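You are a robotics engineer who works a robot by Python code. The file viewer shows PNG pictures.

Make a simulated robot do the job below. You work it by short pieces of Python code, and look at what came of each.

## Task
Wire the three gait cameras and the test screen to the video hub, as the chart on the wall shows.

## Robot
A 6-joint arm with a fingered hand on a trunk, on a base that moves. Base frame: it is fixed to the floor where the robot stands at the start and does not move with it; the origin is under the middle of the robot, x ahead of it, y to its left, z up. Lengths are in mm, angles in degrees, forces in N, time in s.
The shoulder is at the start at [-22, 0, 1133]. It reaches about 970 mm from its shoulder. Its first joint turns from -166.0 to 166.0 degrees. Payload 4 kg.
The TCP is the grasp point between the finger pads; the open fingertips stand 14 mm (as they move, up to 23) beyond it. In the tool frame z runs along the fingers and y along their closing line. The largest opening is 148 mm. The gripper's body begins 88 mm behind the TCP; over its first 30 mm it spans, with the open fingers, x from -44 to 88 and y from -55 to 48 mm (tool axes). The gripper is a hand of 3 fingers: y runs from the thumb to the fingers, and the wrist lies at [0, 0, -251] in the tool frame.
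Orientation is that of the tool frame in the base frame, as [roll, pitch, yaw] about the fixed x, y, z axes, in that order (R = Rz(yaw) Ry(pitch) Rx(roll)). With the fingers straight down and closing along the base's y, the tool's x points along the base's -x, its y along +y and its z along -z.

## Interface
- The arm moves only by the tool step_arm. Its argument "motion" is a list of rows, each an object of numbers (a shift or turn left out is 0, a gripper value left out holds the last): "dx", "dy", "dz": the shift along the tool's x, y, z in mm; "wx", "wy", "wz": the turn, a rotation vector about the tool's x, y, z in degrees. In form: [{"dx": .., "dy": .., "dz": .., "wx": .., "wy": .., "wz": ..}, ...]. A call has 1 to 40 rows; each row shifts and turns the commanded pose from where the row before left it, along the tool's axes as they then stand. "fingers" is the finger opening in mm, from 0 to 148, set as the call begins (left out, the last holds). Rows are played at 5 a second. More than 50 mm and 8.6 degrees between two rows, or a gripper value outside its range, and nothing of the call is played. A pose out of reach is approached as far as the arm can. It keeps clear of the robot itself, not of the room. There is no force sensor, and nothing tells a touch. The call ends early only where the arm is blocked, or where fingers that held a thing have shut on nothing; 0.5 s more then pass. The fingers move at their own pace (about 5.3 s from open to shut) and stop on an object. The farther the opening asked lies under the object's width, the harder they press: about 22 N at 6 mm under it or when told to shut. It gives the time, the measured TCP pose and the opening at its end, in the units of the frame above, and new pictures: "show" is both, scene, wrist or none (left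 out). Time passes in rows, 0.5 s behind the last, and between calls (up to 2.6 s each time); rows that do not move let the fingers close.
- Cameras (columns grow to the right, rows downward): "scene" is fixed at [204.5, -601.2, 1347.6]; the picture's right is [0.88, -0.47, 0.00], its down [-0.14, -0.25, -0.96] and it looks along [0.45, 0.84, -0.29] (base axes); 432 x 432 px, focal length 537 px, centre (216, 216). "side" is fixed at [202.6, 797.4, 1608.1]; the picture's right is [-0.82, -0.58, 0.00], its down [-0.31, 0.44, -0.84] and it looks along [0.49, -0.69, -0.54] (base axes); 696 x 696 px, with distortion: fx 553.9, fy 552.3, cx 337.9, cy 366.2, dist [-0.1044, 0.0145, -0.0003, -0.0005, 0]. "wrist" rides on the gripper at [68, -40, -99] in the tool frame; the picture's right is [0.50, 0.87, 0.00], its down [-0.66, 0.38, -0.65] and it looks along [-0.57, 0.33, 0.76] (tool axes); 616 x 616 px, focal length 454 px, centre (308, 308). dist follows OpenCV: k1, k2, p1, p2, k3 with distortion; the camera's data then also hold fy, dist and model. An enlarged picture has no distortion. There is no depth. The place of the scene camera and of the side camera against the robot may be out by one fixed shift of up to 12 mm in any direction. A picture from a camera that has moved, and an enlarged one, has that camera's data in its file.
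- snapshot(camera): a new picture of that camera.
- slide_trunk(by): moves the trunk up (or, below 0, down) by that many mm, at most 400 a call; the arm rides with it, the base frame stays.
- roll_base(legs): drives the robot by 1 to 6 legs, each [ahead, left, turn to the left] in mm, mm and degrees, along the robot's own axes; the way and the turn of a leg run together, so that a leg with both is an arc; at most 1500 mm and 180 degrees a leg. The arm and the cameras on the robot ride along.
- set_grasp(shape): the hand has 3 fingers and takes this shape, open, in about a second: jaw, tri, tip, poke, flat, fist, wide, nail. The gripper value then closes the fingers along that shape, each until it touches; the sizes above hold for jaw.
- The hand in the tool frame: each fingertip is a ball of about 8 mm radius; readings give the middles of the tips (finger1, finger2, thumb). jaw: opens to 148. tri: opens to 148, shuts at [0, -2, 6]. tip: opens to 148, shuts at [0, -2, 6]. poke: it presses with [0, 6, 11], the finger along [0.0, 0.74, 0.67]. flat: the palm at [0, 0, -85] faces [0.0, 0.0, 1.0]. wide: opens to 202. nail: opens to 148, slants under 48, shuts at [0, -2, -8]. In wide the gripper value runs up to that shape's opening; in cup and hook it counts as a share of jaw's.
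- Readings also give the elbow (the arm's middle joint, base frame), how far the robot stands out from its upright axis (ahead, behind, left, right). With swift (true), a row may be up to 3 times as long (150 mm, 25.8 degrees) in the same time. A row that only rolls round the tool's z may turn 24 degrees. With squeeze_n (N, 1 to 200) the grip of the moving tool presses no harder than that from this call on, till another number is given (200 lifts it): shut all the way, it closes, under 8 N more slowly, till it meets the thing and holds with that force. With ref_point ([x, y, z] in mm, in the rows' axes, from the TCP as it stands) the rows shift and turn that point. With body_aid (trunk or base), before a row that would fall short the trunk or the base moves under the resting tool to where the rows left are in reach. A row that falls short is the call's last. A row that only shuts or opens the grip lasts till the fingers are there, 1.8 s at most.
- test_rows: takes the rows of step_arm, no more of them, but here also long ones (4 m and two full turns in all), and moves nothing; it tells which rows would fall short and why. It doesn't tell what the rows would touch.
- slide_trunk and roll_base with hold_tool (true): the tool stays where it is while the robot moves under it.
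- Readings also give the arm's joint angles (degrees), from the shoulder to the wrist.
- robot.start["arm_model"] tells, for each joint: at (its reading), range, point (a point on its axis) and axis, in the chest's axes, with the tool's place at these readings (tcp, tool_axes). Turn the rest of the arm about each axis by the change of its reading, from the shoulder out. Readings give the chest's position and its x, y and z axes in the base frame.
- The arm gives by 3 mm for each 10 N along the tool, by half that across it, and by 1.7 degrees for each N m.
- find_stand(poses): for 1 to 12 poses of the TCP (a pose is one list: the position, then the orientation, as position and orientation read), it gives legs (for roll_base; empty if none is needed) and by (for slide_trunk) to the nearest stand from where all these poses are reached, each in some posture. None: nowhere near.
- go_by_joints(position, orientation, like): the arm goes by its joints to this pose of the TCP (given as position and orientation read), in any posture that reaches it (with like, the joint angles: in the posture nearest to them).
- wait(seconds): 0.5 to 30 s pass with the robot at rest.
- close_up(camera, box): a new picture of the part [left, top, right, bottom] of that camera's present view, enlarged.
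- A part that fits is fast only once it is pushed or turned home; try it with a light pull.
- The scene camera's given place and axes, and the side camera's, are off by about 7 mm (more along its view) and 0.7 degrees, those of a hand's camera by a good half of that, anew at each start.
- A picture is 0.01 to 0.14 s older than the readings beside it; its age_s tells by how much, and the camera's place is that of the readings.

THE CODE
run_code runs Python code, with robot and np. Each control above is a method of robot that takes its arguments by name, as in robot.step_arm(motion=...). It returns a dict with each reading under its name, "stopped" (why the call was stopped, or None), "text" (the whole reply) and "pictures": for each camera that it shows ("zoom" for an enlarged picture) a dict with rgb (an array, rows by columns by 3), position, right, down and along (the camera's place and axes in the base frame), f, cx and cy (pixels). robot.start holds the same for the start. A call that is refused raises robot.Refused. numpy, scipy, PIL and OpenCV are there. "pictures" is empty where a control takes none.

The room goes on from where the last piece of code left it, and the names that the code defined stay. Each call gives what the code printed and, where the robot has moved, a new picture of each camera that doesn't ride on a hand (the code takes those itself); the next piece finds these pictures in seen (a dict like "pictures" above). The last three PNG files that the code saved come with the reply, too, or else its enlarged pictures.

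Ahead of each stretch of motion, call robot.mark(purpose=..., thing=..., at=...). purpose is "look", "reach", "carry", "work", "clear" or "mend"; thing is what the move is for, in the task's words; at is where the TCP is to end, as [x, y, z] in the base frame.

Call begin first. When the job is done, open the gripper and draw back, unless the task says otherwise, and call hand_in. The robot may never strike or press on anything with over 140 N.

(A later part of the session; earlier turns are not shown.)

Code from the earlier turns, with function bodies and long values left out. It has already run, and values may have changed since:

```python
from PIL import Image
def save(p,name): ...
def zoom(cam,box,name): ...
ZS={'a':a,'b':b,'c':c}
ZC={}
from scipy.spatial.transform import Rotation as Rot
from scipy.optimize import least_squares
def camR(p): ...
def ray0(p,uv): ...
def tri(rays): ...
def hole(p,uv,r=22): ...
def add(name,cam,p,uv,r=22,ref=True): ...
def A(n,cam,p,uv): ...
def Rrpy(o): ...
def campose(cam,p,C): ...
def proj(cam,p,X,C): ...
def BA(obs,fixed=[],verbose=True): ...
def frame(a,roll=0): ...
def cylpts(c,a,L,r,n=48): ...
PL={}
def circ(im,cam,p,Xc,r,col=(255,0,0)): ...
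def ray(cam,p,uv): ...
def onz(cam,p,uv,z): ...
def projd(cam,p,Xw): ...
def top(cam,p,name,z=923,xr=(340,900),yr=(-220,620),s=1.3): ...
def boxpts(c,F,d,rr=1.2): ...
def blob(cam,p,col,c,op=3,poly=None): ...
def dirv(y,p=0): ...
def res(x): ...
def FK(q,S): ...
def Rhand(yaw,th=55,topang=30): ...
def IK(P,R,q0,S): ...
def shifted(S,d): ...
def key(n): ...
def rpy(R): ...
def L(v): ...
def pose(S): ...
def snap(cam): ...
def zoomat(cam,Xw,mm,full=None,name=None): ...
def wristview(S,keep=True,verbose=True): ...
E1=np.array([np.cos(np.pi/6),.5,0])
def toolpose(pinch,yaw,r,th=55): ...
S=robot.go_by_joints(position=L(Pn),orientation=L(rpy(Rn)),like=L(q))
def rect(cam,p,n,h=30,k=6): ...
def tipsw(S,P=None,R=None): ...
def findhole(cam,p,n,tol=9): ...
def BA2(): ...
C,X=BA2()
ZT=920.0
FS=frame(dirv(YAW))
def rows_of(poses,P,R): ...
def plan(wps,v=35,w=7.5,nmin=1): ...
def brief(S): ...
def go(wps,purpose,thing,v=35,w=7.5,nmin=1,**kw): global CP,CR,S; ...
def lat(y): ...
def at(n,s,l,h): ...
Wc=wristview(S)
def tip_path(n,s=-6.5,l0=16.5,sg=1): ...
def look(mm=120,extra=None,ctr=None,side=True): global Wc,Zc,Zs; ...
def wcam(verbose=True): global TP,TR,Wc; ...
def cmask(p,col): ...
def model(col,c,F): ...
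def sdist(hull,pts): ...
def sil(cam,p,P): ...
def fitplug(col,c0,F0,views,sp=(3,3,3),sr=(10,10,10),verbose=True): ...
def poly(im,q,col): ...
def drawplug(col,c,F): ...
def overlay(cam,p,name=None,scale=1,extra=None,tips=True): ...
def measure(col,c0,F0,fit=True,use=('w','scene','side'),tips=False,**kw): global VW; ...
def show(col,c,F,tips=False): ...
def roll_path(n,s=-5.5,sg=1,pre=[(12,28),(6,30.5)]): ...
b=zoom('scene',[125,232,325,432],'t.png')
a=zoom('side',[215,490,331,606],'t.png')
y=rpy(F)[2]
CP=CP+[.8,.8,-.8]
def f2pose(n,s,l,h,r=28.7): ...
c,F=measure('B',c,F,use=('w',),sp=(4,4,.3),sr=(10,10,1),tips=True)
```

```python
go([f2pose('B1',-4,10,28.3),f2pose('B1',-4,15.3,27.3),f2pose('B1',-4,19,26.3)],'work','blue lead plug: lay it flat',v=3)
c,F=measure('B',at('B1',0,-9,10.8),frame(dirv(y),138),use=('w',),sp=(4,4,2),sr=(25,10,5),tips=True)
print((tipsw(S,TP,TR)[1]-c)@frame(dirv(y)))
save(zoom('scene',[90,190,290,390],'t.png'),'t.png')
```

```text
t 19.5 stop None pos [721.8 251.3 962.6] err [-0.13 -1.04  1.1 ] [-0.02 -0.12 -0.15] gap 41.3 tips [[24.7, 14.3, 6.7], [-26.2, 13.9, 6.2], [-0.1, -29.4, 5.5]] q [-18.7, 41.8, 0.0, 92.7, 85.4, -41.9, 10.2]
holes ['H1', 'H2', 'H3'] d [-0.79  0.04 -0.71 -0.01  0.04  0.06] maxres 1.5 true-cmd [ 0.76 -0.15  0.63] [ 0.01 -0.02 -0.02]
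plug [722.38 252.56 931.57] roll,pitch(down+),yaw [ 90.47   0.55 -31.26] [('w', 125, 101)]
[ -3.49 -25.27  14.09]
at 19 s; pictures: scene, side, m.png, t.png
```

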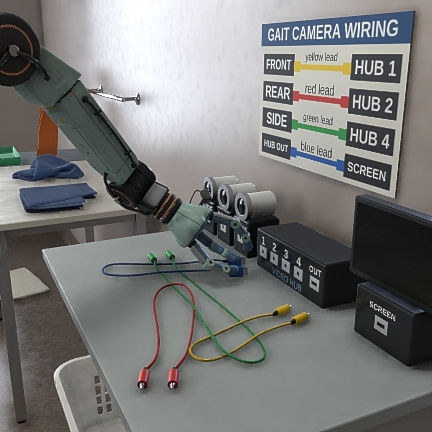

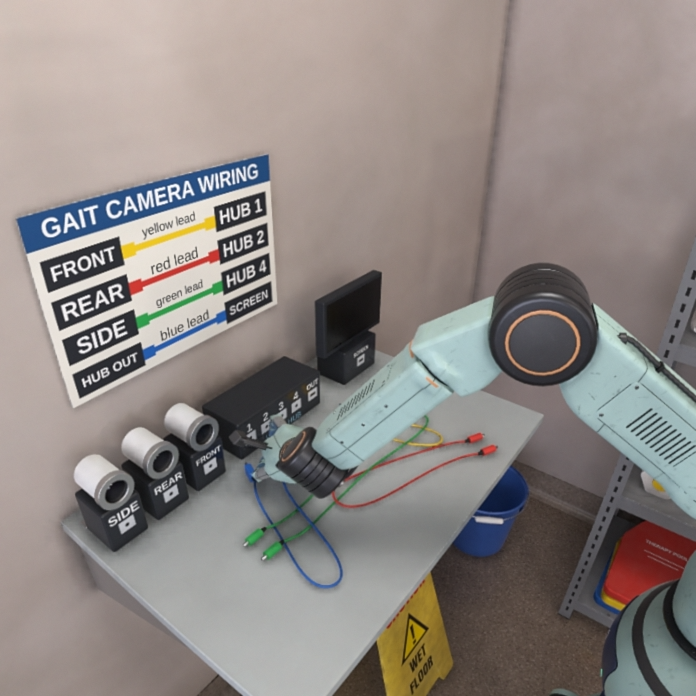

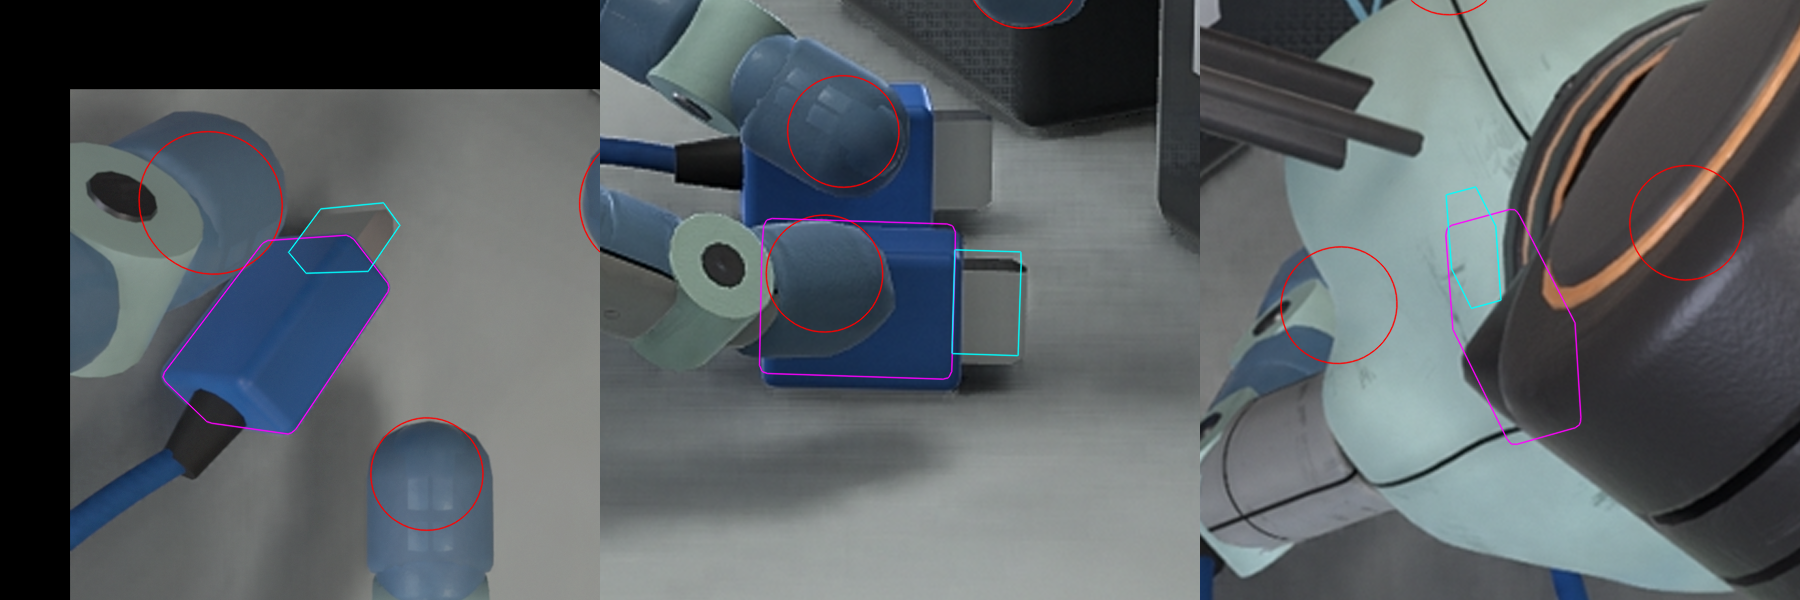

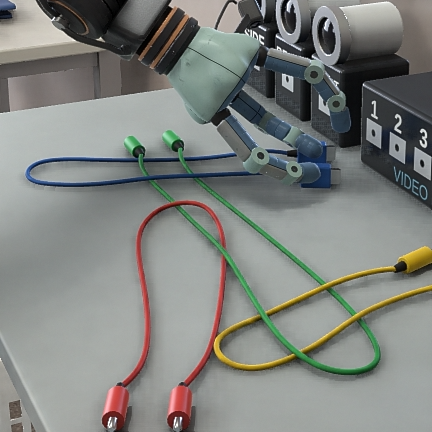

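```python
tw=tipsw(S,TP,TR)
ims=[overlay('w',zoomat('wrist',t,40,Wc)) for t in tw]
Image.fromarray(np.hstack(ims)).save('z1.png')
a=overlay('scene',zoomat('scene',(tw[0]+tw[2])/2,50),None,2);b=overlay('scene',zoomat('scene',tw[1]-[20,0,0],50),None,2)
Image.fromarray((255*(np.hstack([a,b])/255.)**.7).astype(np.uint8)).save('z2.png')
import importlib,os
print([m for m in('numba','mujoco','shapely','matplotlib') if importlib.util.find_spec(m)],os.cpu_count())
```

```text
['mujoco'] 2
at 19 s; pictures: z1.png, z2.png
```

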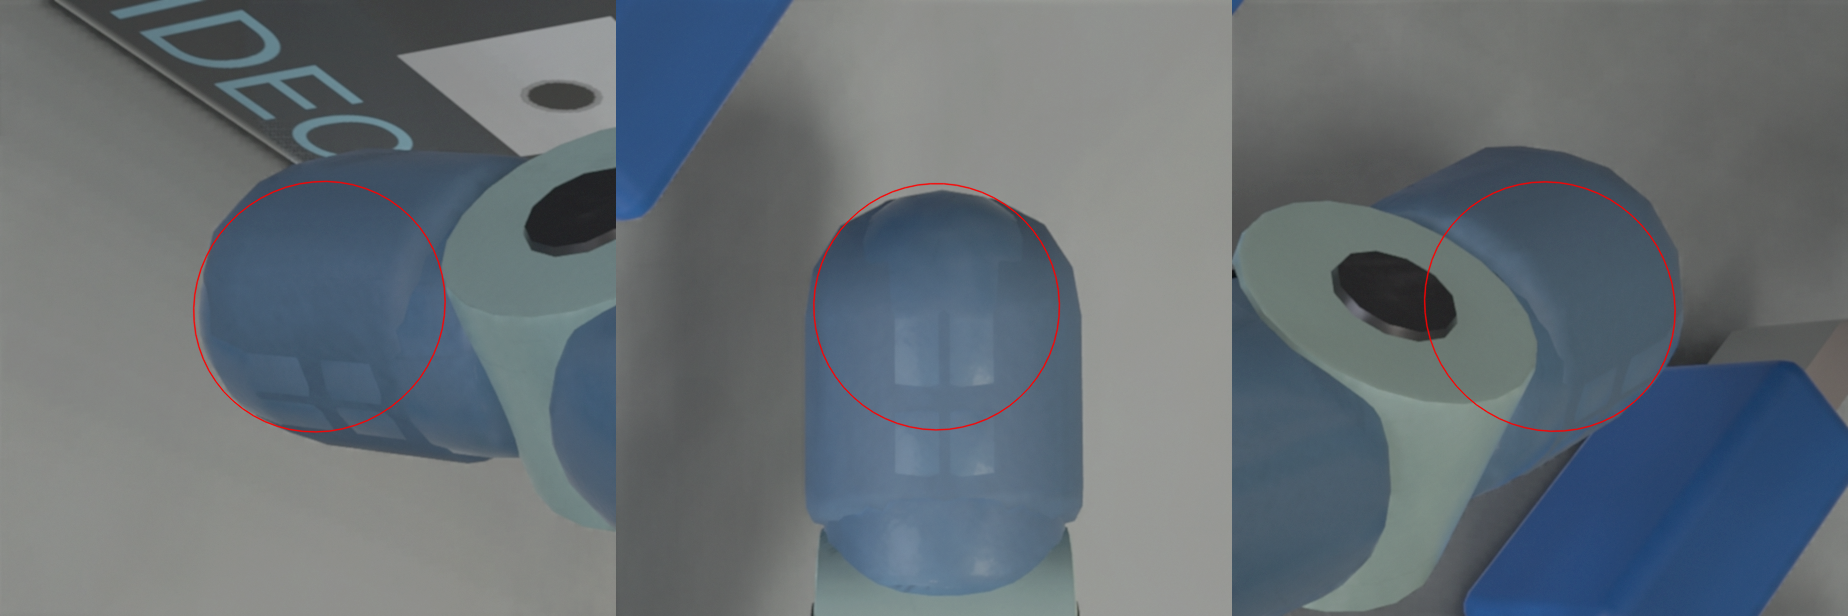

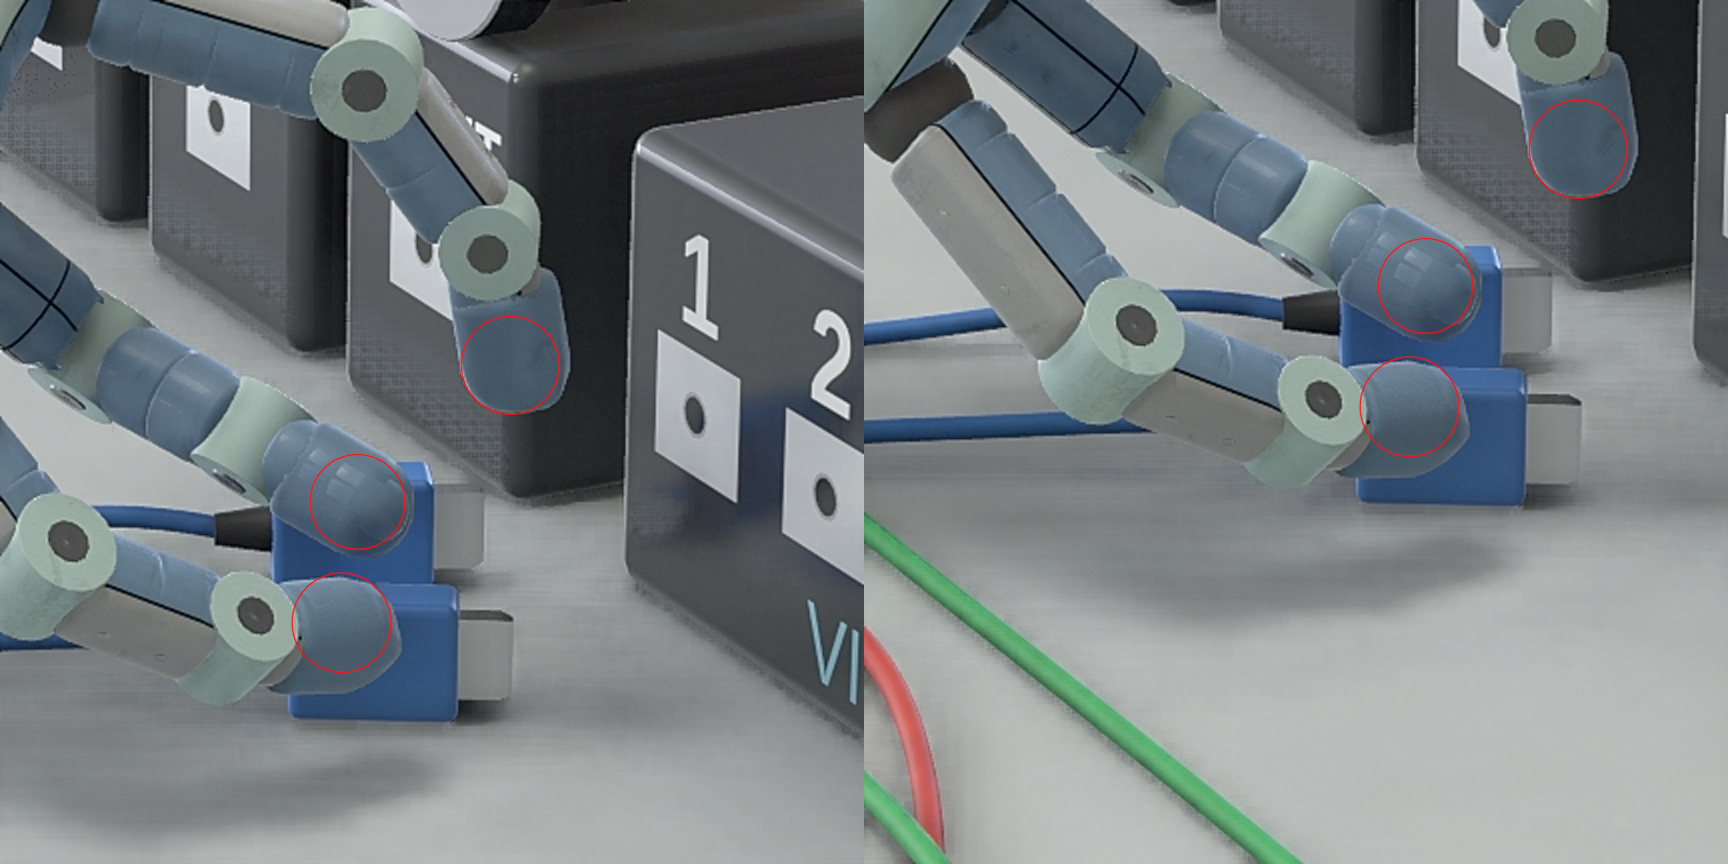

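```python
import mujoco,time
def tipmesh():
    P=[]
    for a,k,kb in [(-13,1,1),(0,1,1),(2.2,.96,1),(5,.78,.82),(7,.48,.6),(7.9,.1,.15)]:
        for t in np.linspace(0,2*np.pi,28,endpoint=False):
            c_,s_=np.cos(t),np.sin(t)
            if s_>0: P.append([a,10*kb*s_**.85,9*k*np.sign(c_)*abs(c_)**.85])
            else: P.append([a,8*k*s_,9*k*c_])
    return np.array(P)
def fingeraxes(ang,cur=46):
    r=np.array([np.cos(np.radians(ang)),np.sin(np.radians(ang)),0]);z=np.array([0,0,1.]);t=np.radians(cur)
    a=z*np.cos(t)-r*np.sin(t);b=z*np.sin(t)+r*np.cos(t);return np.array([a,b,np.cross(a,b)]).T
def toy(th,mut,muf):
    R=Rhand(0,th);ms='';bs='';ac=''
    for n,ang in(('f',150),('t',-90)):
        A_=R@fingeraxes(ang);V=tipmesh()@A_.T/1e3;d=-21*A_[:,0]/1e3
        ms+=f'<mesh name="{n}" vertex="{" ".join(map(str,V.ravel()))}"/>'
        bs+=f'<body name="{n}" gravcomp="1">'+''.join(f'<joint name="{n}{i}" type="slide" axis="{a}" damping="25"/>' for i,a in enumerate(["1 0 0","0 1 0","0 0 1"]))+f'<joint name="{n}3" axis="1 0 0" damping=".1" armature="1e-4"/><geom type="mesh" mesh="{n}" mass=".05" priority="2" condim="4" friction="{muf} .002 0"/><geom size=".0085" pos="{d[0]} {d[1]} {d[2]}" mass=".001"/></body>'
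        ac+=''.join(f'<position joint="{n}{i}" kp="{k}"/>' for i,k in enumerate([3000,4000,2500,20]))
    return mujoco.MjModel.from_xml_string(f'<mujoco><option timestep=".001" cone="elliptic" impratio="10" integrator="implicitfast"/><default><geom solref=".004 1" solimp=".95 .99 .001"/></default><asset>{ms}</asset><worldbody><geom type="plane" size="1 1 1" priority="1" friction="{mut}"/>{bs}<body name="p" pos="0 0 .01"><joint type="free" armature="1e-6"/><geom type="box" size=".0135 .0055 .01" mass=".012"/></body></worldbody><actuator>{ac}</actuator></mujoco>')
def runtoy(m,path,k=.003,err=(0,0),log=False):
    # path rows: time, s, finger2 l (to the right), h, hand roll (clockwise), tip distance
    d=mujoco.MjData(m);path=np.array(path,float);T=np.arange(0,path[-1,0]+1e-9,.004);Q=np.array([np.interp(T,path[:,0],path[:,i]) for i in range(1,6)]).T
    def ctrl(q):
        s,l,h,ro,g=q;ro=np.radians(ro);l+=err[0];h+=err[1]
        return np.array([s/1e3,-l/1e3,h/1e3,ro,s/1e3,(-l+g*np.cos(ro))/1e3,(h+g*np.sin(ro))/1e3,ro])
    d.qpos[:8]=ctrl(Q[0]);rv=np.zeros(3);j=1
    for t,q in zip(T,Q):
        d.ctrl[:]=ctrl(q);mujoco.mju_quat2Vel(rv,d.qpos[11:15],1)
        d.xfrc_applied[3,3:]=-k*rv*[1,1.5,1.5];d.qfrc_applied[11:14]=-3e-5*d.qvel[11:14];d.xfrc_applied[3,:2]=-1.0*d.qpos[8:10]
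        mujoco.mj_step(m,d,4)
        if log and j<len(path) and t>=path[j,0]-1e-6:
            j+=1;print(round(t,2),'rot',np.degrees(rv),'c',d.qpos[8:11]*1e3,'f',d.qpos[1:3]*1e3,'t',d.qpos[5:7]*1e3)
    return np.degrees(rv),d.qpos[8:11]*1e3,(d.qpos[2]+d.qpos[6])/2*1e3
for mut in(.3,.5,.8,1.):
    m=toy(55,mut,1.2)
    for k in(.001,.004): print(mut,k,runtoy(m,[(0,-4,2,33,0,50),(.4,-4,2,28.2,0,50),(.8,-4,10,29,0,50),(1.1,-4,15.3,28,0,50),(1.4,-4,19,27,0,50),(3,-4,19,27,0,50)],k)[:2])
print([(th,(tipmesh()@(Rhand(0,th)@fingeraxes(150)).T)[:,2].min().round(1)) for th in(20,35,45,50,55,60)])
```

```text
0.3 0.001 (array([ 0.  , -0.  , -0.18]), array([ 0.04,  0.89, 10.  ]))
0.3 0.004 (array([29.18, -0.03, -0.05]), array([ 0.03, -7.9 , 11.39]))
0.5 0.001 (array([46.56, -0.09, -0.19]), array([-0.  , -8.8 , 10.86]))
0.5 0.004 (array([-0.  , -0.  , -0.03]), array([ 0.17, -0.09, 10.  ]))
0.8 0.001 (array([46.56, -0.09, -0.19]), array([-0.  , -8.8 , 10.86]))
0.8 0.004 (array([0.  , 0.  , 0.17]), array([ 0.  ,  4.31, 10.  ]))
1.0 0.001 (array([46.56, -0.09, -0.19]), array([-0.  , -8.8 , 10.86]))
1.0 0.004 (array([ 0.  , -0.  ,  0.01]), array([ 0.01,  4.61, 10.  ]))
[(20, np.float64(-9.7)), (35, np.float64(-10.1)), (45, np.float64(-10.2)), (50, np.float64(-10.1)), (55, np.float64(-10.0)), (60, np.float64(-9.9))]
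at 19 s; pictures: none, as the robot has not moved
```

```python
def mkpath(l0=-3,pre=2,r0=-12,g=35,ps=22):
    o=np.array([5.5-.9+9.1*np.sin(np.radians(ps)),.9+9.1*np.cos(np.radians(ps))]);P=[(0,l0,33,r0,g),(.3,l0,30-pre,r0,g)];t=.3
    for b,k in[(-7,1),(15,1),(30,1),(45,1),(61,.83)]:
        t+=.35;P.append((t,*(o+(22.8-pre)*np.array([np.sin(np.radians(b)),np.cos(np.radians(b))])),r0*k,g))
    for l,h,k in[(29.8,17,.58),(31.5,14.4,.3),(32,10.5,0)]:
        t+=.35;P.append((t,l,h,r0*k,g))
    P+=[(t+.3,30,10.5,0,g-4),(t+.7,30,30,0,g-4),(t+1,30,30,0,g-4)]
    return [(p[0],-8.5)+tuple(p[1:]) for p in P]
MODS={(a,b):toy(55,a,b) for a in(.35,.6,1.) for b in(.9,1.5)}
def trial(path):
    out={}
    for key_,m in MODS.items():
        n=0
        for k in(.003,.012):
            for e in[(1,1),(1,-1),(-1,1),(-1,-1)]:
                rv,c_,h=runtoy(m,path,k,e);n+=abs(rv[0]-90)<20 and c_[2]>15
        out[key_]=int(n)
    return sum(out.values()),list(out.values())
t0=time.time()
for kw in[{},dict(r0=0),dict(l0=-4.5,ps=14),dict(pre=3),dict(l0=-1.5,ps=30,pre=3),dict(g=33),dict(g=33,pre=3,r0=-6)]:
    print(kw,trial(mkpath(**kw)),round(time.time()-t0))
runtoy(MODS[(.6,1.5)],mkpath(),.006,log=True)
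```

```text
{} (31, [4, 4, 6, 6, 6, 5]) 3
{'r0': 0} (15, [2, 2, 2, 3, 3, 3]) 5
{'l0': -4.5, 'ps': 14} (23, [2, 2, 7, 4, 5, 3]) 8
{'pre': 3} (39, [5, 5, 6, 8, 8, 7]) 11
{'l0': -1.5, 'ps': 30, 'pre': 3} (41, [5, 6, 7, 8, 7, 8]) 14
{'g': 33} (28, [4, 4, 5, 6, 4, 5]) 17
{'g': 33, 'pre': 3, 'r0': -6} (21, [3, 3, 4, 4, 4, 3]) 20
0.3 rot [-0.12 -0.13  0.  ] c [-0.02  0.02  9.94] f [ 3.03 29.47] t [37.24 20.85]
0.65 rot [21.2  -0.2   0.23] c [-0.03 -4.12 11.23] f [-5.38 30.96] t [28.81 22.67]
1.0 rot [40.74 -0.15  0.21] c [-0.01 -7.97 11.08] f [-13.37  30.3 ] t [20.93 22.16]
1.35 rot [54.64 -0.24 -0.01] c [ -0.02 -10.46  10.17] f [-18.61  28.34] t [15.85 20.11]
1.7 rot [71.43 -0.39 -0.33] c [ -0.02 -11.99   8.32] f [-22.89  24.67] t [11.57 16.84]
2.05 rot [87.37 -0.53 -0.47] c [ -0.   -13.09   5.9 ] f [-26.28  19.76] t [ 8.29 13.42]
2.4 rot [87.74 -0.32 -0.36] c [  0.03 -13.37   5.87] f [-29.76  17.12] t [ 5.09 12.95]
2.75 rot [90.04 -0.13  0.11] c [  0.08 -14.02   5.45] f [-31.53  14.89] t [ 3.95 12.96]
3.1 rot [89.88 -0.13  0.37] c [  0.07 -14.14   5.38] f [-32.36  11.51] t [ 3.8  12.35]
3.4 rot [89.92  0.09  0.41] c [  0.09 -14.26   5.42] f [-32.07  11.05] t [ 3.42 11.61]
3.8 rot [88.13  2.47 -2.21] c [ -0.2  -14.65  23.19] f [-32.25  29.63] t [ 3.25 29.59]
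4.1 rot [87.79  3.69 -3.33] c [ -0.34 -14.67  23.22] f [-32.24  30.04] t [ 3.25 29.91]
at 19 s; pictures: none, as the robot has not moved
```

```python
rng=np.random.default_rng(0)
def mk2(x,g=35):
    W_=x.reshape(-1,3);P=[(0,W_[0,0],33,W_[0,2],g)];t=0
    for l,h,r in W_:
        t+=.4;r=np.clip(r,-28,10);P.append((t,l,h,r,g))
    l=W_[-1,0]
    P+=[(t+.35,l+.5,10.3,0,g),(t+.6,l-1.5,10.3,0,g-4),(t+.9,l-1.5,30,0,g-4),(t+1.1,l-1.5,30,0,g-4)]
    return [(p[0],-8.5)+tuple(p[1:]) for p in P]
def pen(x,g=35):
    p=0
    for l,h,r in x.reshape(-1,3):
        s_=np.sin(np.radians(-r));p+=max(0,10+12*s_-(h-g*s_))*.08
        p+=max(0,27.3-np.hypot(l+.9-5.5,h-.9))*.05
    return p
MM=[toy(55,a,b) for a in(.35,.5,.7,1.) for b in(.9,1.2,1.8)]
def conds(n): return [(MM[rng.integers(len(MM))],np.exp(rng.uniform(np.log(.002),np.log(.025))),rng.uniform(-1.4,1.4,2)) for i in range(n)]
def score(x,cs):
    p=mk2(x);n=0
    for m,k,e in cs:
        rv,c_,h=runtoy(m,p,k,e);n+=abs(rv[0]-90)<20 and c_[2]>15
    return n/len(cs)-pen(x)
mu=np.array([[-1.5,27,-16],[7,28.6,-16],[17,26.8,-15],[23.5,22.8,-12],[27,18.5,-9],[31,14.5,-4]],float).ravel();sg=np.tile([1.3,.9,3],6)
t0=time.time()
for it in range(5):
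    cs=conds(14);xs=mu+sg*rng.normal(size=(24,18));sc=np.array([score(x,cs) for x in xs]);el=xs[np.argsort(-sc)[:7]]
    mu=el.mean(0);sg=.75*sg+.25*el.std(0);print(it,sc.mean().round(2),sc.max().round(2),round(time.time()-t0))
print(mu.reshape(-1,3),score(mu,conds(120)),pen(mu))
```

```text
0 0.38 0.9 17
1 0.55 0.85 35
2 0.56 0.85 53
3 0.59 0.96 70
4 0.51 0.78 88
[[ -1.38  27.69 -15.11]
 [  5.59  27.99 -13.43]
 [ 17.59  26.73 -17.58]
 [ 21.97  23.07 -16.36]
 [ 27.77  17.06  -7.77]
 [ 29.76  13.74  -2.21]] 0.951704056303702 0.023295943696297956
at 19 s; pictures: none, as the robot has not moved
```

```python
RP=np.array([[-1.4,27.3,-15],[6,28,-15],[17.5,26.6,-15],[22.3,22.8,-14],[27.7,17.2,-8],[29.8,13.8,-2.5]])
print(score(RP.ravel(),conds(150)))
c,F=fitplug('B',np.array([722.4,252.4,930.]),frame(dirv(-31.3),90),VW[:1],sp=(3,3,.05),sr=(.2,10,.2))
y=rpy(F)[2];PL['B1']=(c,y)
def rollpose(n,l,h,ro,s=-8.5,r=20.2,th=55):
    y=PL[n][1];R=Rot.from_rotvec(np.radians(ro)*dirv(y)).as_matrix()@Rhand(y,th)
    return at(n,s,-l,h)-R@np.array([-.866*r,.5*r,6]),R
def handpts(P,R,r):
    out=[];rs=np.broadcast_to(r,3)
    for ang,r_ in zip((30,150,-90),rs):
        def tipf(v): a=v[0]-np.array([0,1,1.6])*v[1];return np.cumsum(np.c_[np.sin(a),np.cos(a)]*np.array([[50.5],[35],[21]]),0)+[37,-90]
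        v=least_squares(lambda v:tipf(v)[-1]-[r_,6],[.3,.6]).x;J=np.r_[[[37,-90]],tipf(v)]
        pts=np.concatenate([np.linspace(J[i],J[i+1],8) for i in range(3)])
        out.append(P+np.c_[pts[:,0]*np.cos(np.radians(ang)),pts[:,0]*np.sin(np.radians(ang)),pts[:,1]]@R.T)
    return np.concatenate(out)
def boxdist(pts,c,F,d): return np.linalg.norm(np.maximum(np.abs((pts-c)@F)-np.array(d)/2,0),axis=1).min()
print('to B2',boxdist(handpts(*rollpose('B1',*RP[0]),20.2),PL['B2'][0],frame(dirv(PL['B2'][1]),90),(27,20,11)))
print('hub',((X['H1']-handpts(*rollpose('B1',*RP[0]),20.2))@FS[:,0]).min())
CP=CP+[0,-.3,.7]
go([rollpose('B1',14,33,-4),rollpose('B1',3,35,-13),rollpose('B1',-1.4,33,-15),rollpose('B1',*RP[0])],'mend','blue lead plug: lay it flat',v=6,w=4,fingers=25)
def rep(n,c,F):
    c0,y0=PL[n];G=frame(dirv(y0));o=np.array([c0[0],c0[1],ZT]);f=lambda p:(p-o)@G*[1,-1,1];t=tipsw(S,TP,TR)
    print('s,l,h plug',f(c),'finger2',f(t[1]),'thumb',f(t[2]))
c,F=measure('B',c,F,use=('w',),sp=(4,4,.5),sr=(10,10,1),tips=True);rep('B1',c,F)
```

```text
0.9204686140292764
plug [722.61 251.49 930.03] roll,pitch(down+),yaw [ 90.29  -0.02 -30.84] [('w', 204, 140)]
to B2 6.016264616225288
hub 44.86114992985565
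t 21.5 stop None pos [726.2 273.2 953.9] err [-0.8  -0.51 -0.19] [-0.02 -0.15 -0.12] gap 26.2 tips [[18.3, 9.8, 4.9], [-15.7, 10.9, 4.2], [0.9, -20.2, 5.7]] q [-22.4, 47.4, 0.0, 83.5, 95.4, -50.9, -11.1]
holes ['H1', 'H2'] d [-0.62  0.16 -0.35  0.02  0.01 -0.03] maxres 2.5 true-cmd [ 0.68 -0.16  0.29] [-0.06 -0.14 -0.13]
plug [722.82 252.74 930.98] roll,pitch(down+),yaw [ 91.98   0.21 -31.14] [('w', 223, 150)]
s,l,h plug [-0.46 -1.18 10.98] finger2 [-8.22 -2.49 30.07] thumb [ -7.56 -36.05  19.21]
at 21 s; pictures: scene, side, m.png
```

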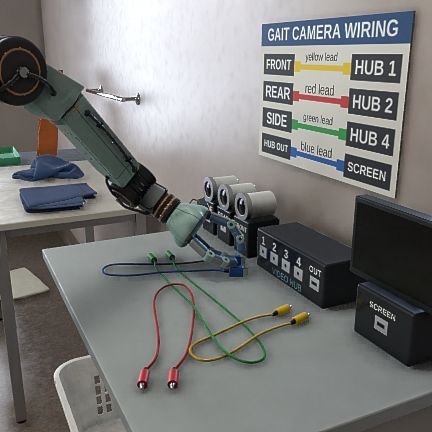

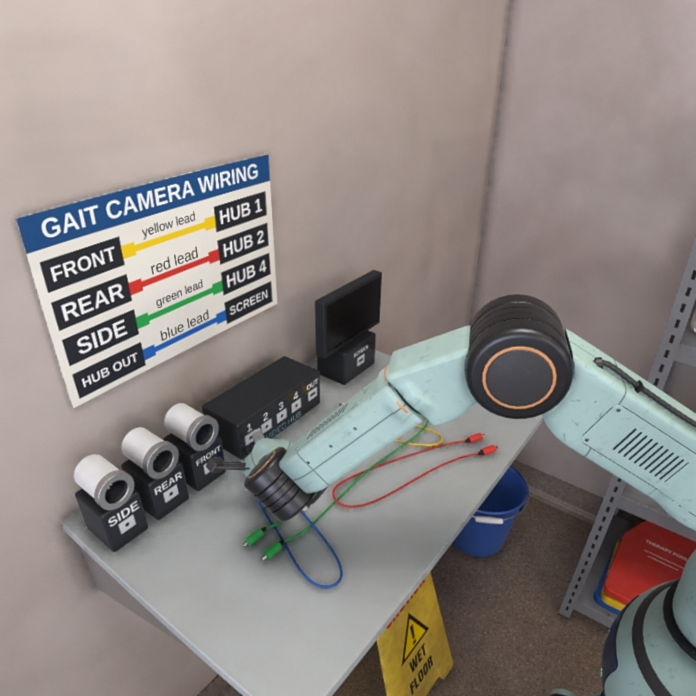

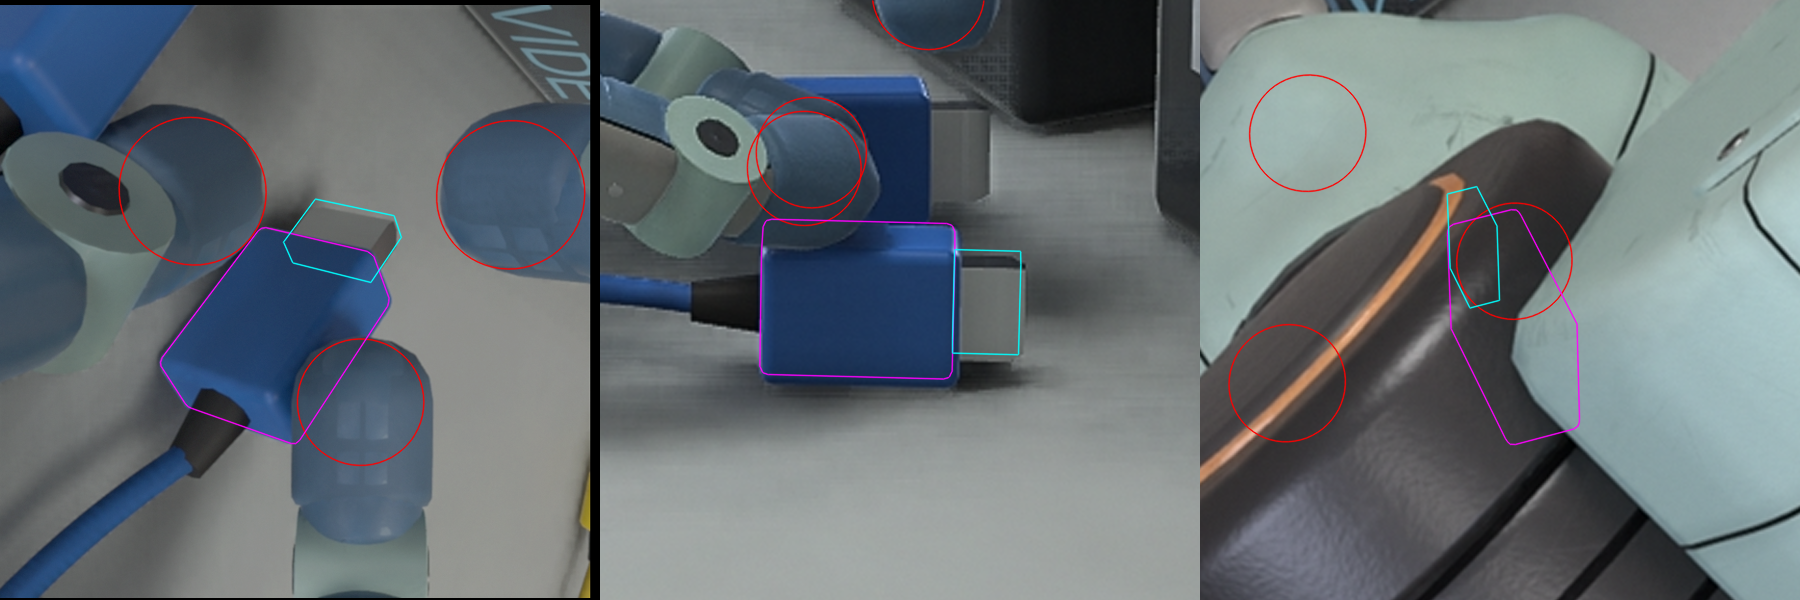

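```python
go([rollpose('B1',6,27.4,-15),rollpose('B1',12,27.2,-15),rollpose('B1',17,25.9,-15),rollpose('B1',21.8,22.3,-14)],'work','blue lead plug: lay it flat',v=4,w=4)
c,F=measure('B',at('B1',0,-12,8.4),frame(dirv(y),160),use=('w',),sp=(4,4,1),sr=(25,10,5),tips=True);rep('B1',c,F)
```

```text
t 23.4 stop None pos [714.8 253.4 948.7] err [-0.25 -0.28 -0.73] [-0.31  0.06 -0.14] gap 26.7 tips [[18.3, 9.8, 4.9], [-19.0, 9.7, 5.9], [0.9, -20.2, 5.7]] q [-20.8, 45.5, 0.0, 88.8, 91.4, -49.0, -6.1]
holes ['H1', 'H2', 'H3', 'H4'] d [-0.78 -0.44 -0.41 -0.04  0.13 -0.05] maxres 1.3 true-cmd [ 0.15  0.13 -0.49] [-0.3   0.04 -0.09]
plug [723.73 249.38 931.15] roll,pitch(down+),yaw [165.95  -6.16 -25.02] [('w', 216, 66)]
s,l,h plug [ 2.04  1.24 11.15] finger2 [-9.4  22.32 20.86] thumb [ -8.18 -12.9   13.95]
at 23 s; pictures: scene, side, m.png
```

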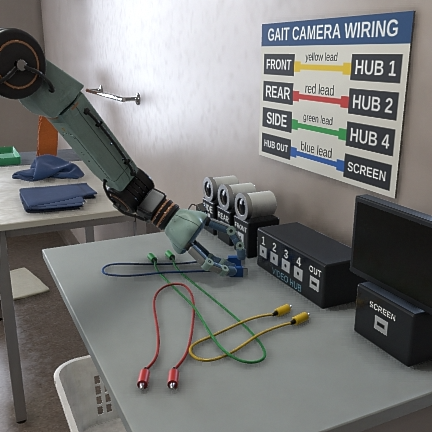

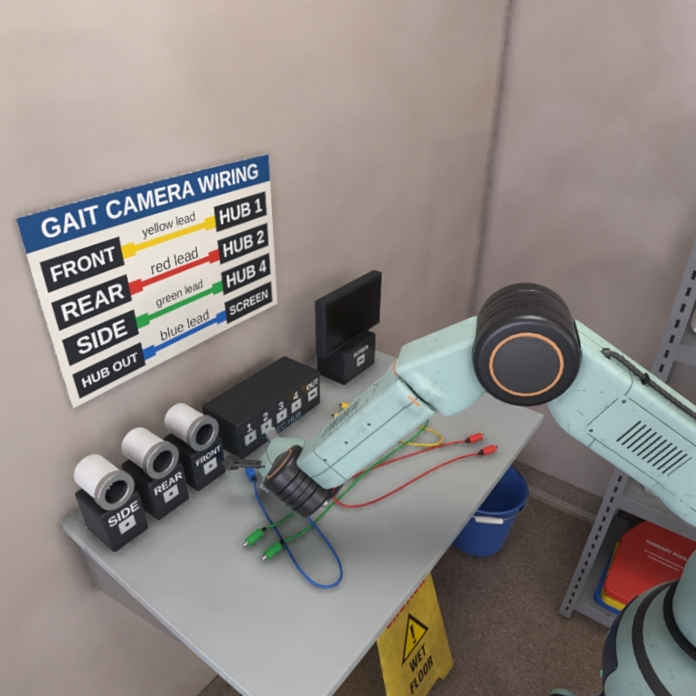

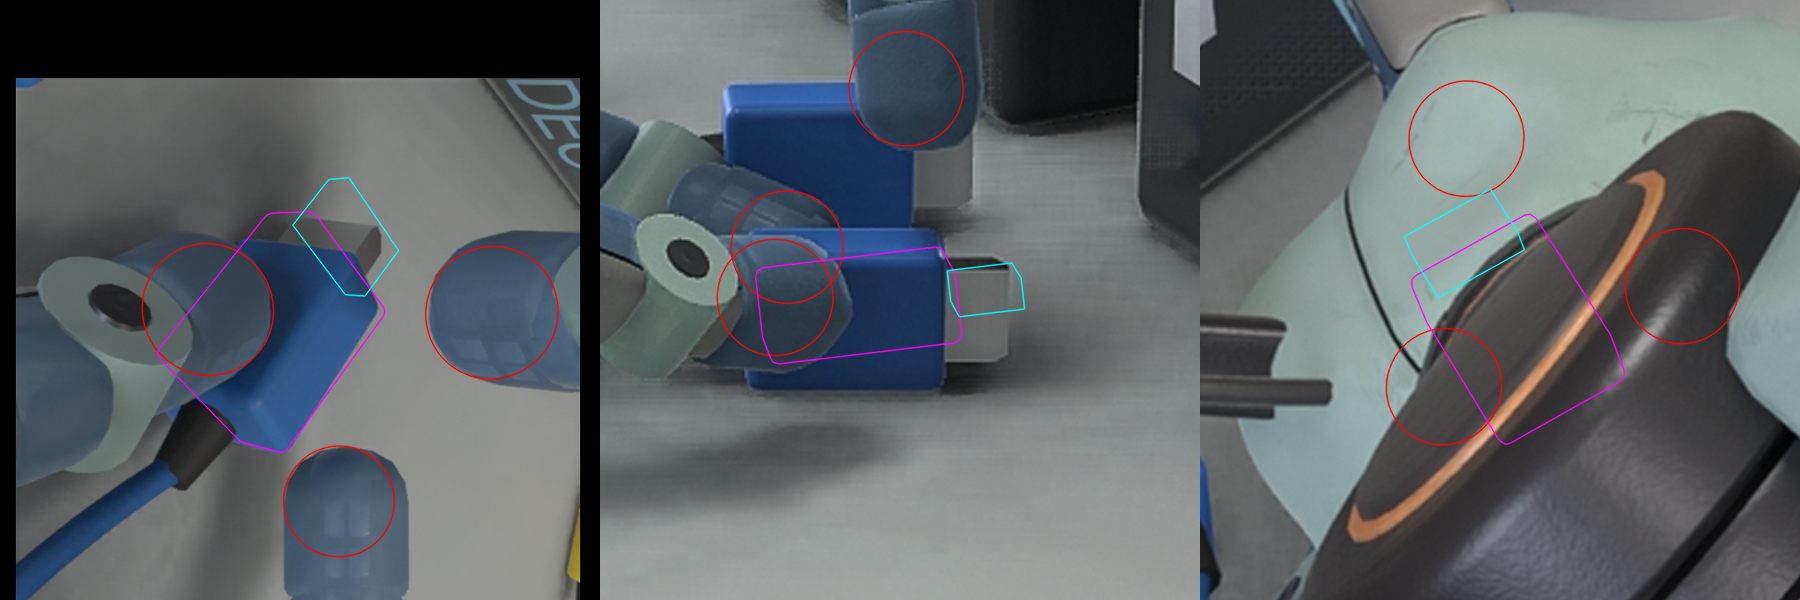

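```python
c,F=measure('B',at('B1',0,-1,10),frame(dirv(y),90),use=('w',),sp=(4,4,.05),sr=(.2,10,.2),tips=True);rep('B1',c,F)
a=zoom('scene',[190,200,268,278],'t.png');b=zoom('scene',[125,232,325,432],'t.png')
Image.fromarray(np.vstack([np.hstack([ZC['cams']['rgb'],a['rgb']]),np.hstack([ZC['plugs']['rgb'],b['rgb']])]).astype(np.uint8)).resize((1296,1296),Image.BICUBIC).save('t.png')
overlay('w',Wc,'w.png',1.5,drawplug('B',PL['B2'][0],frame(dirv(PL['B2'][1]),90)))
```

```text
holes ['H1', 'H2', 'H3', 'H4'] d [-0.78 -0.44 -0.41 -0.04  0.13 -0.05] maxres 1.3 true-cmd [ 0.15  0.13 -0.49] [-0.3   0.04 -0.09]
plug [722.   248.51 930.01] roll,pitch(down+),yaw [ 90.01  -0.04 -20.2 ] [('w', 203, 90)]
s,l,h plug [ 1.    2.87 10.01] finger2 [-9.4  22.33 20.86] thumb [ -8.18 -12.9   13.95]
at 23 s; pictures: m.png, t.png, w.png
```

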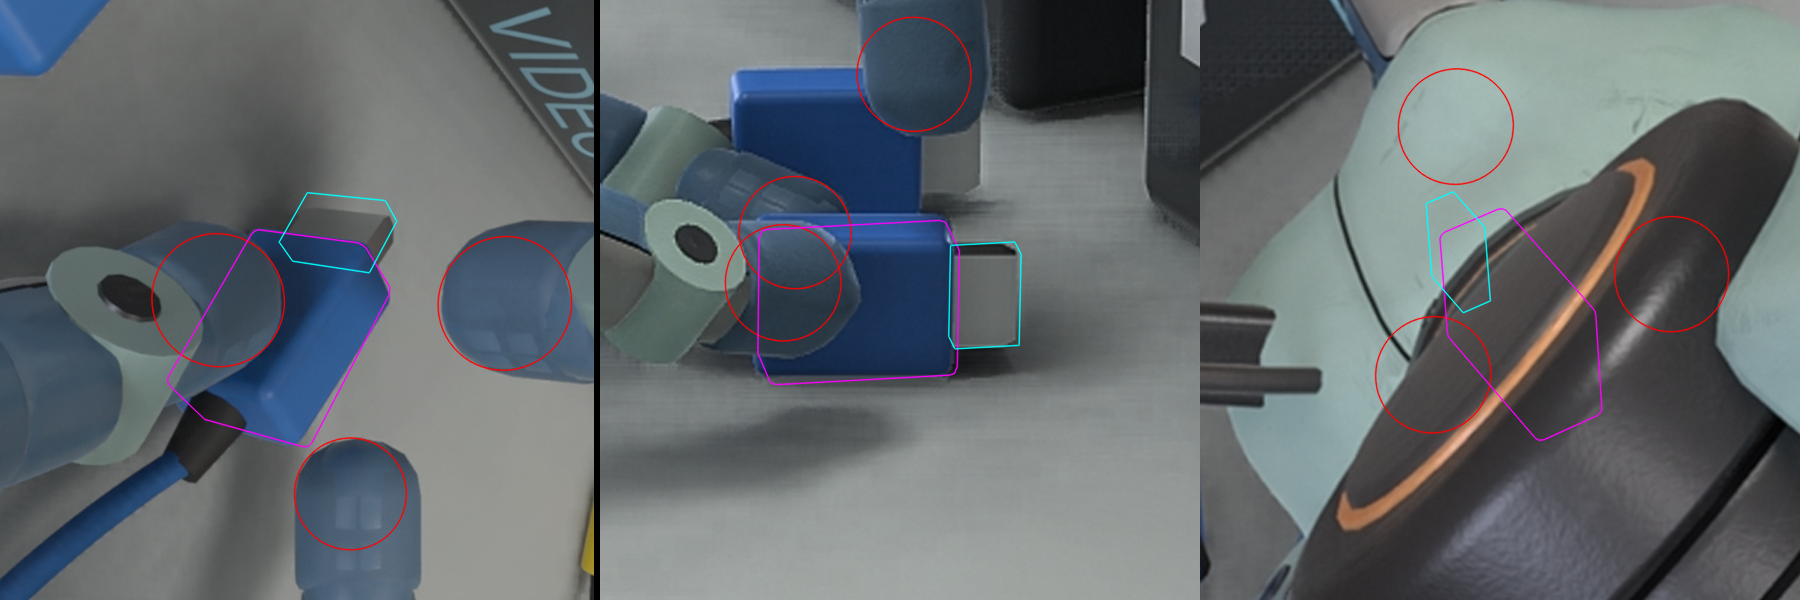

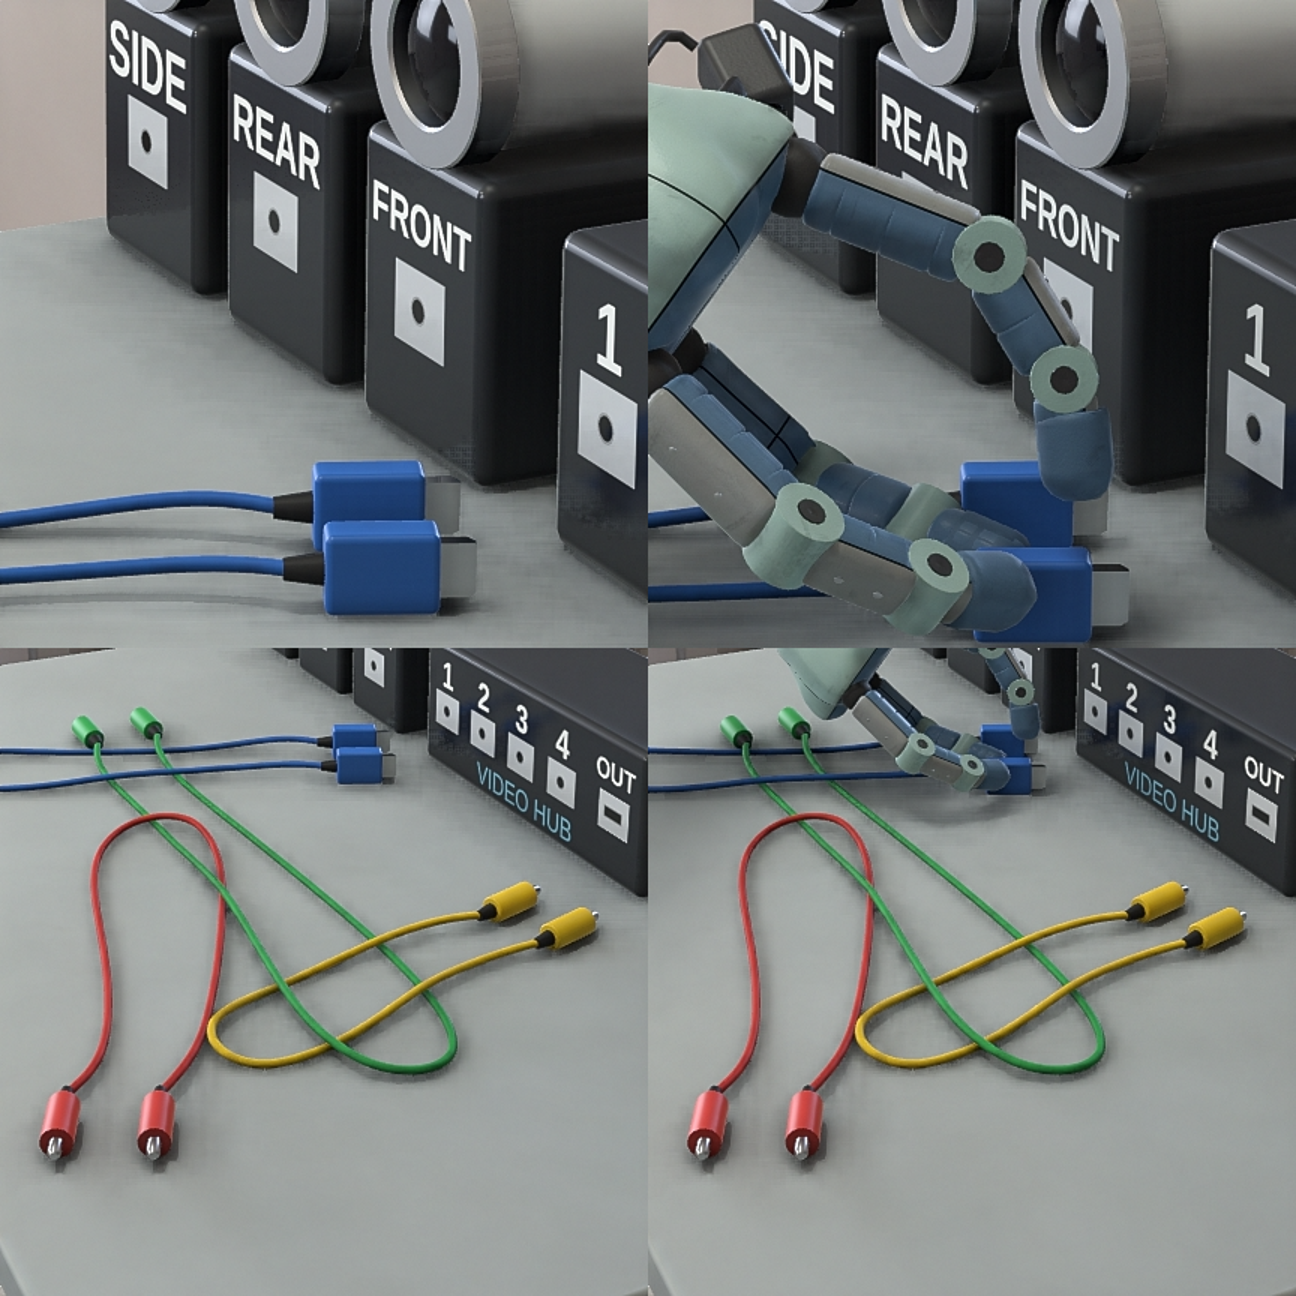

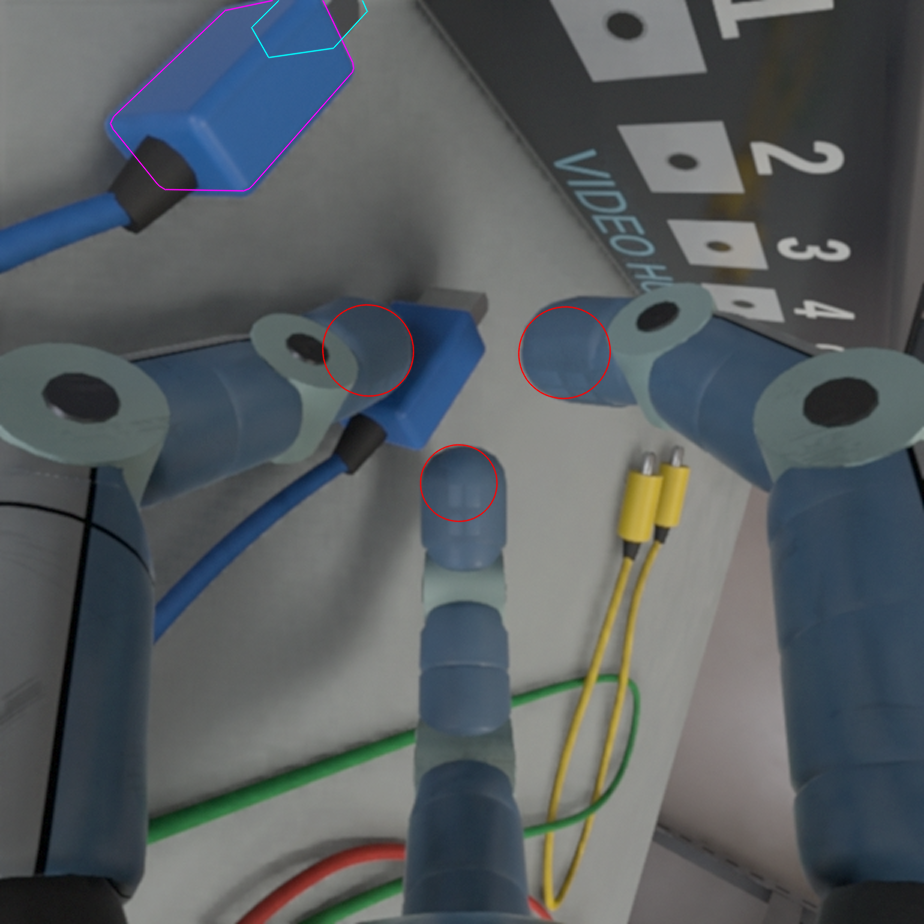

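```python
def model(col,c,F): return boxpts(c,F,(27.6,20.4,11.4)) if col=='B' else cylpts(c,F[:,0],28.5,7.05)
def pinchpose(p,yaw,ro=0,r=17.3,th=55,pitch=0):
    R=Rot.from_rotvec(np.radians(pitch)*lat(yaw)).as_matrix()@Rot.from_rotvec(np.radians(ro)*dirv(yaw)).as_matrix()@Rhand(yaw,th)
    return np.asarray(p,float)-R@(-E1*r/2+[0,0,6]),R
go([pinchpose(at('B1',-7,-1.5,15),-28,-10,16)],'reach','blue lead plug',v=4,w=2,nmin=5,fingers=6,squeeze_n=8)
print(S['text'])
c,F=measure('B',at('B1',0,-1,10),frame(dirv(-27),90),use=('w',),sp=(2,2,.5),sr=(5,3,3),tips=True);rep('B1',c,F)
```

```text
t 24.9 stop None pos [716.7 255.6 945.4] err [0.34 0.13 0.56] [-0.02 -0.1  -0.14] gap 13.1 tips [[5.9, 4.6, 3.0], [-11.3, 6.9, 4.9], [-0.1, -12.8, 4.4]] q [-19.7, 44.1, 0.0, 92.4, 84.8, -44.5, 1.5]
clock: 24.9
position: [716.7, 255.6, 945.4]
orientation: [135.5, -37.8, 23.0]
finger_gap: 13.1
shape: jaw
fingertips: [[5.9, 4.6, 3.0], [-11.3, 6.9, 4.9], [-0.1, -12.8, 4.4]]
joint angles: [-19.7, 44.1, 0.0, 92.4, 84.8, -44.5, 1.5]
elbow: [325.7, 285.6, 1339.9]
joints allow a turn about the tool's z of: [170.0, -170.0]
trunk travel left (down, up): [-282.0, 35.0]
robot x, y, heading: [51.0, 186.1, -0.1]
stands out: [688.0, 273.0, 338.0, 260.0]
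chest position: [-2.6, 187.9, 1136.7]
chest axes: [[0.9922, 0.0, -0.1243], [0.0, 1.0, 0.0], [0.1243, 0.0, 0.9922]]
holes ['H1', 'H2', 'H3', 'H4'] d [-0.25 -0.34 -0.34 -0.02 -0.   -0.06] maxres 1.1 true-cmd [-0.25  0.23 -0.09] [-0.08 -0.11 -0.17]
plug [721.71 248.75 930.25] roll,pitch(down+),yaw [ 86.29   1.57 -26.  ] [('w', 203, 60)]
s,l,h plug [ 0.63  2.81 10.25] finger2 [-6.75 12.52 18.9 ] thumb [-8.28 -9.78 15.11]
at 25 s; pictures: scene, side, m.png
```

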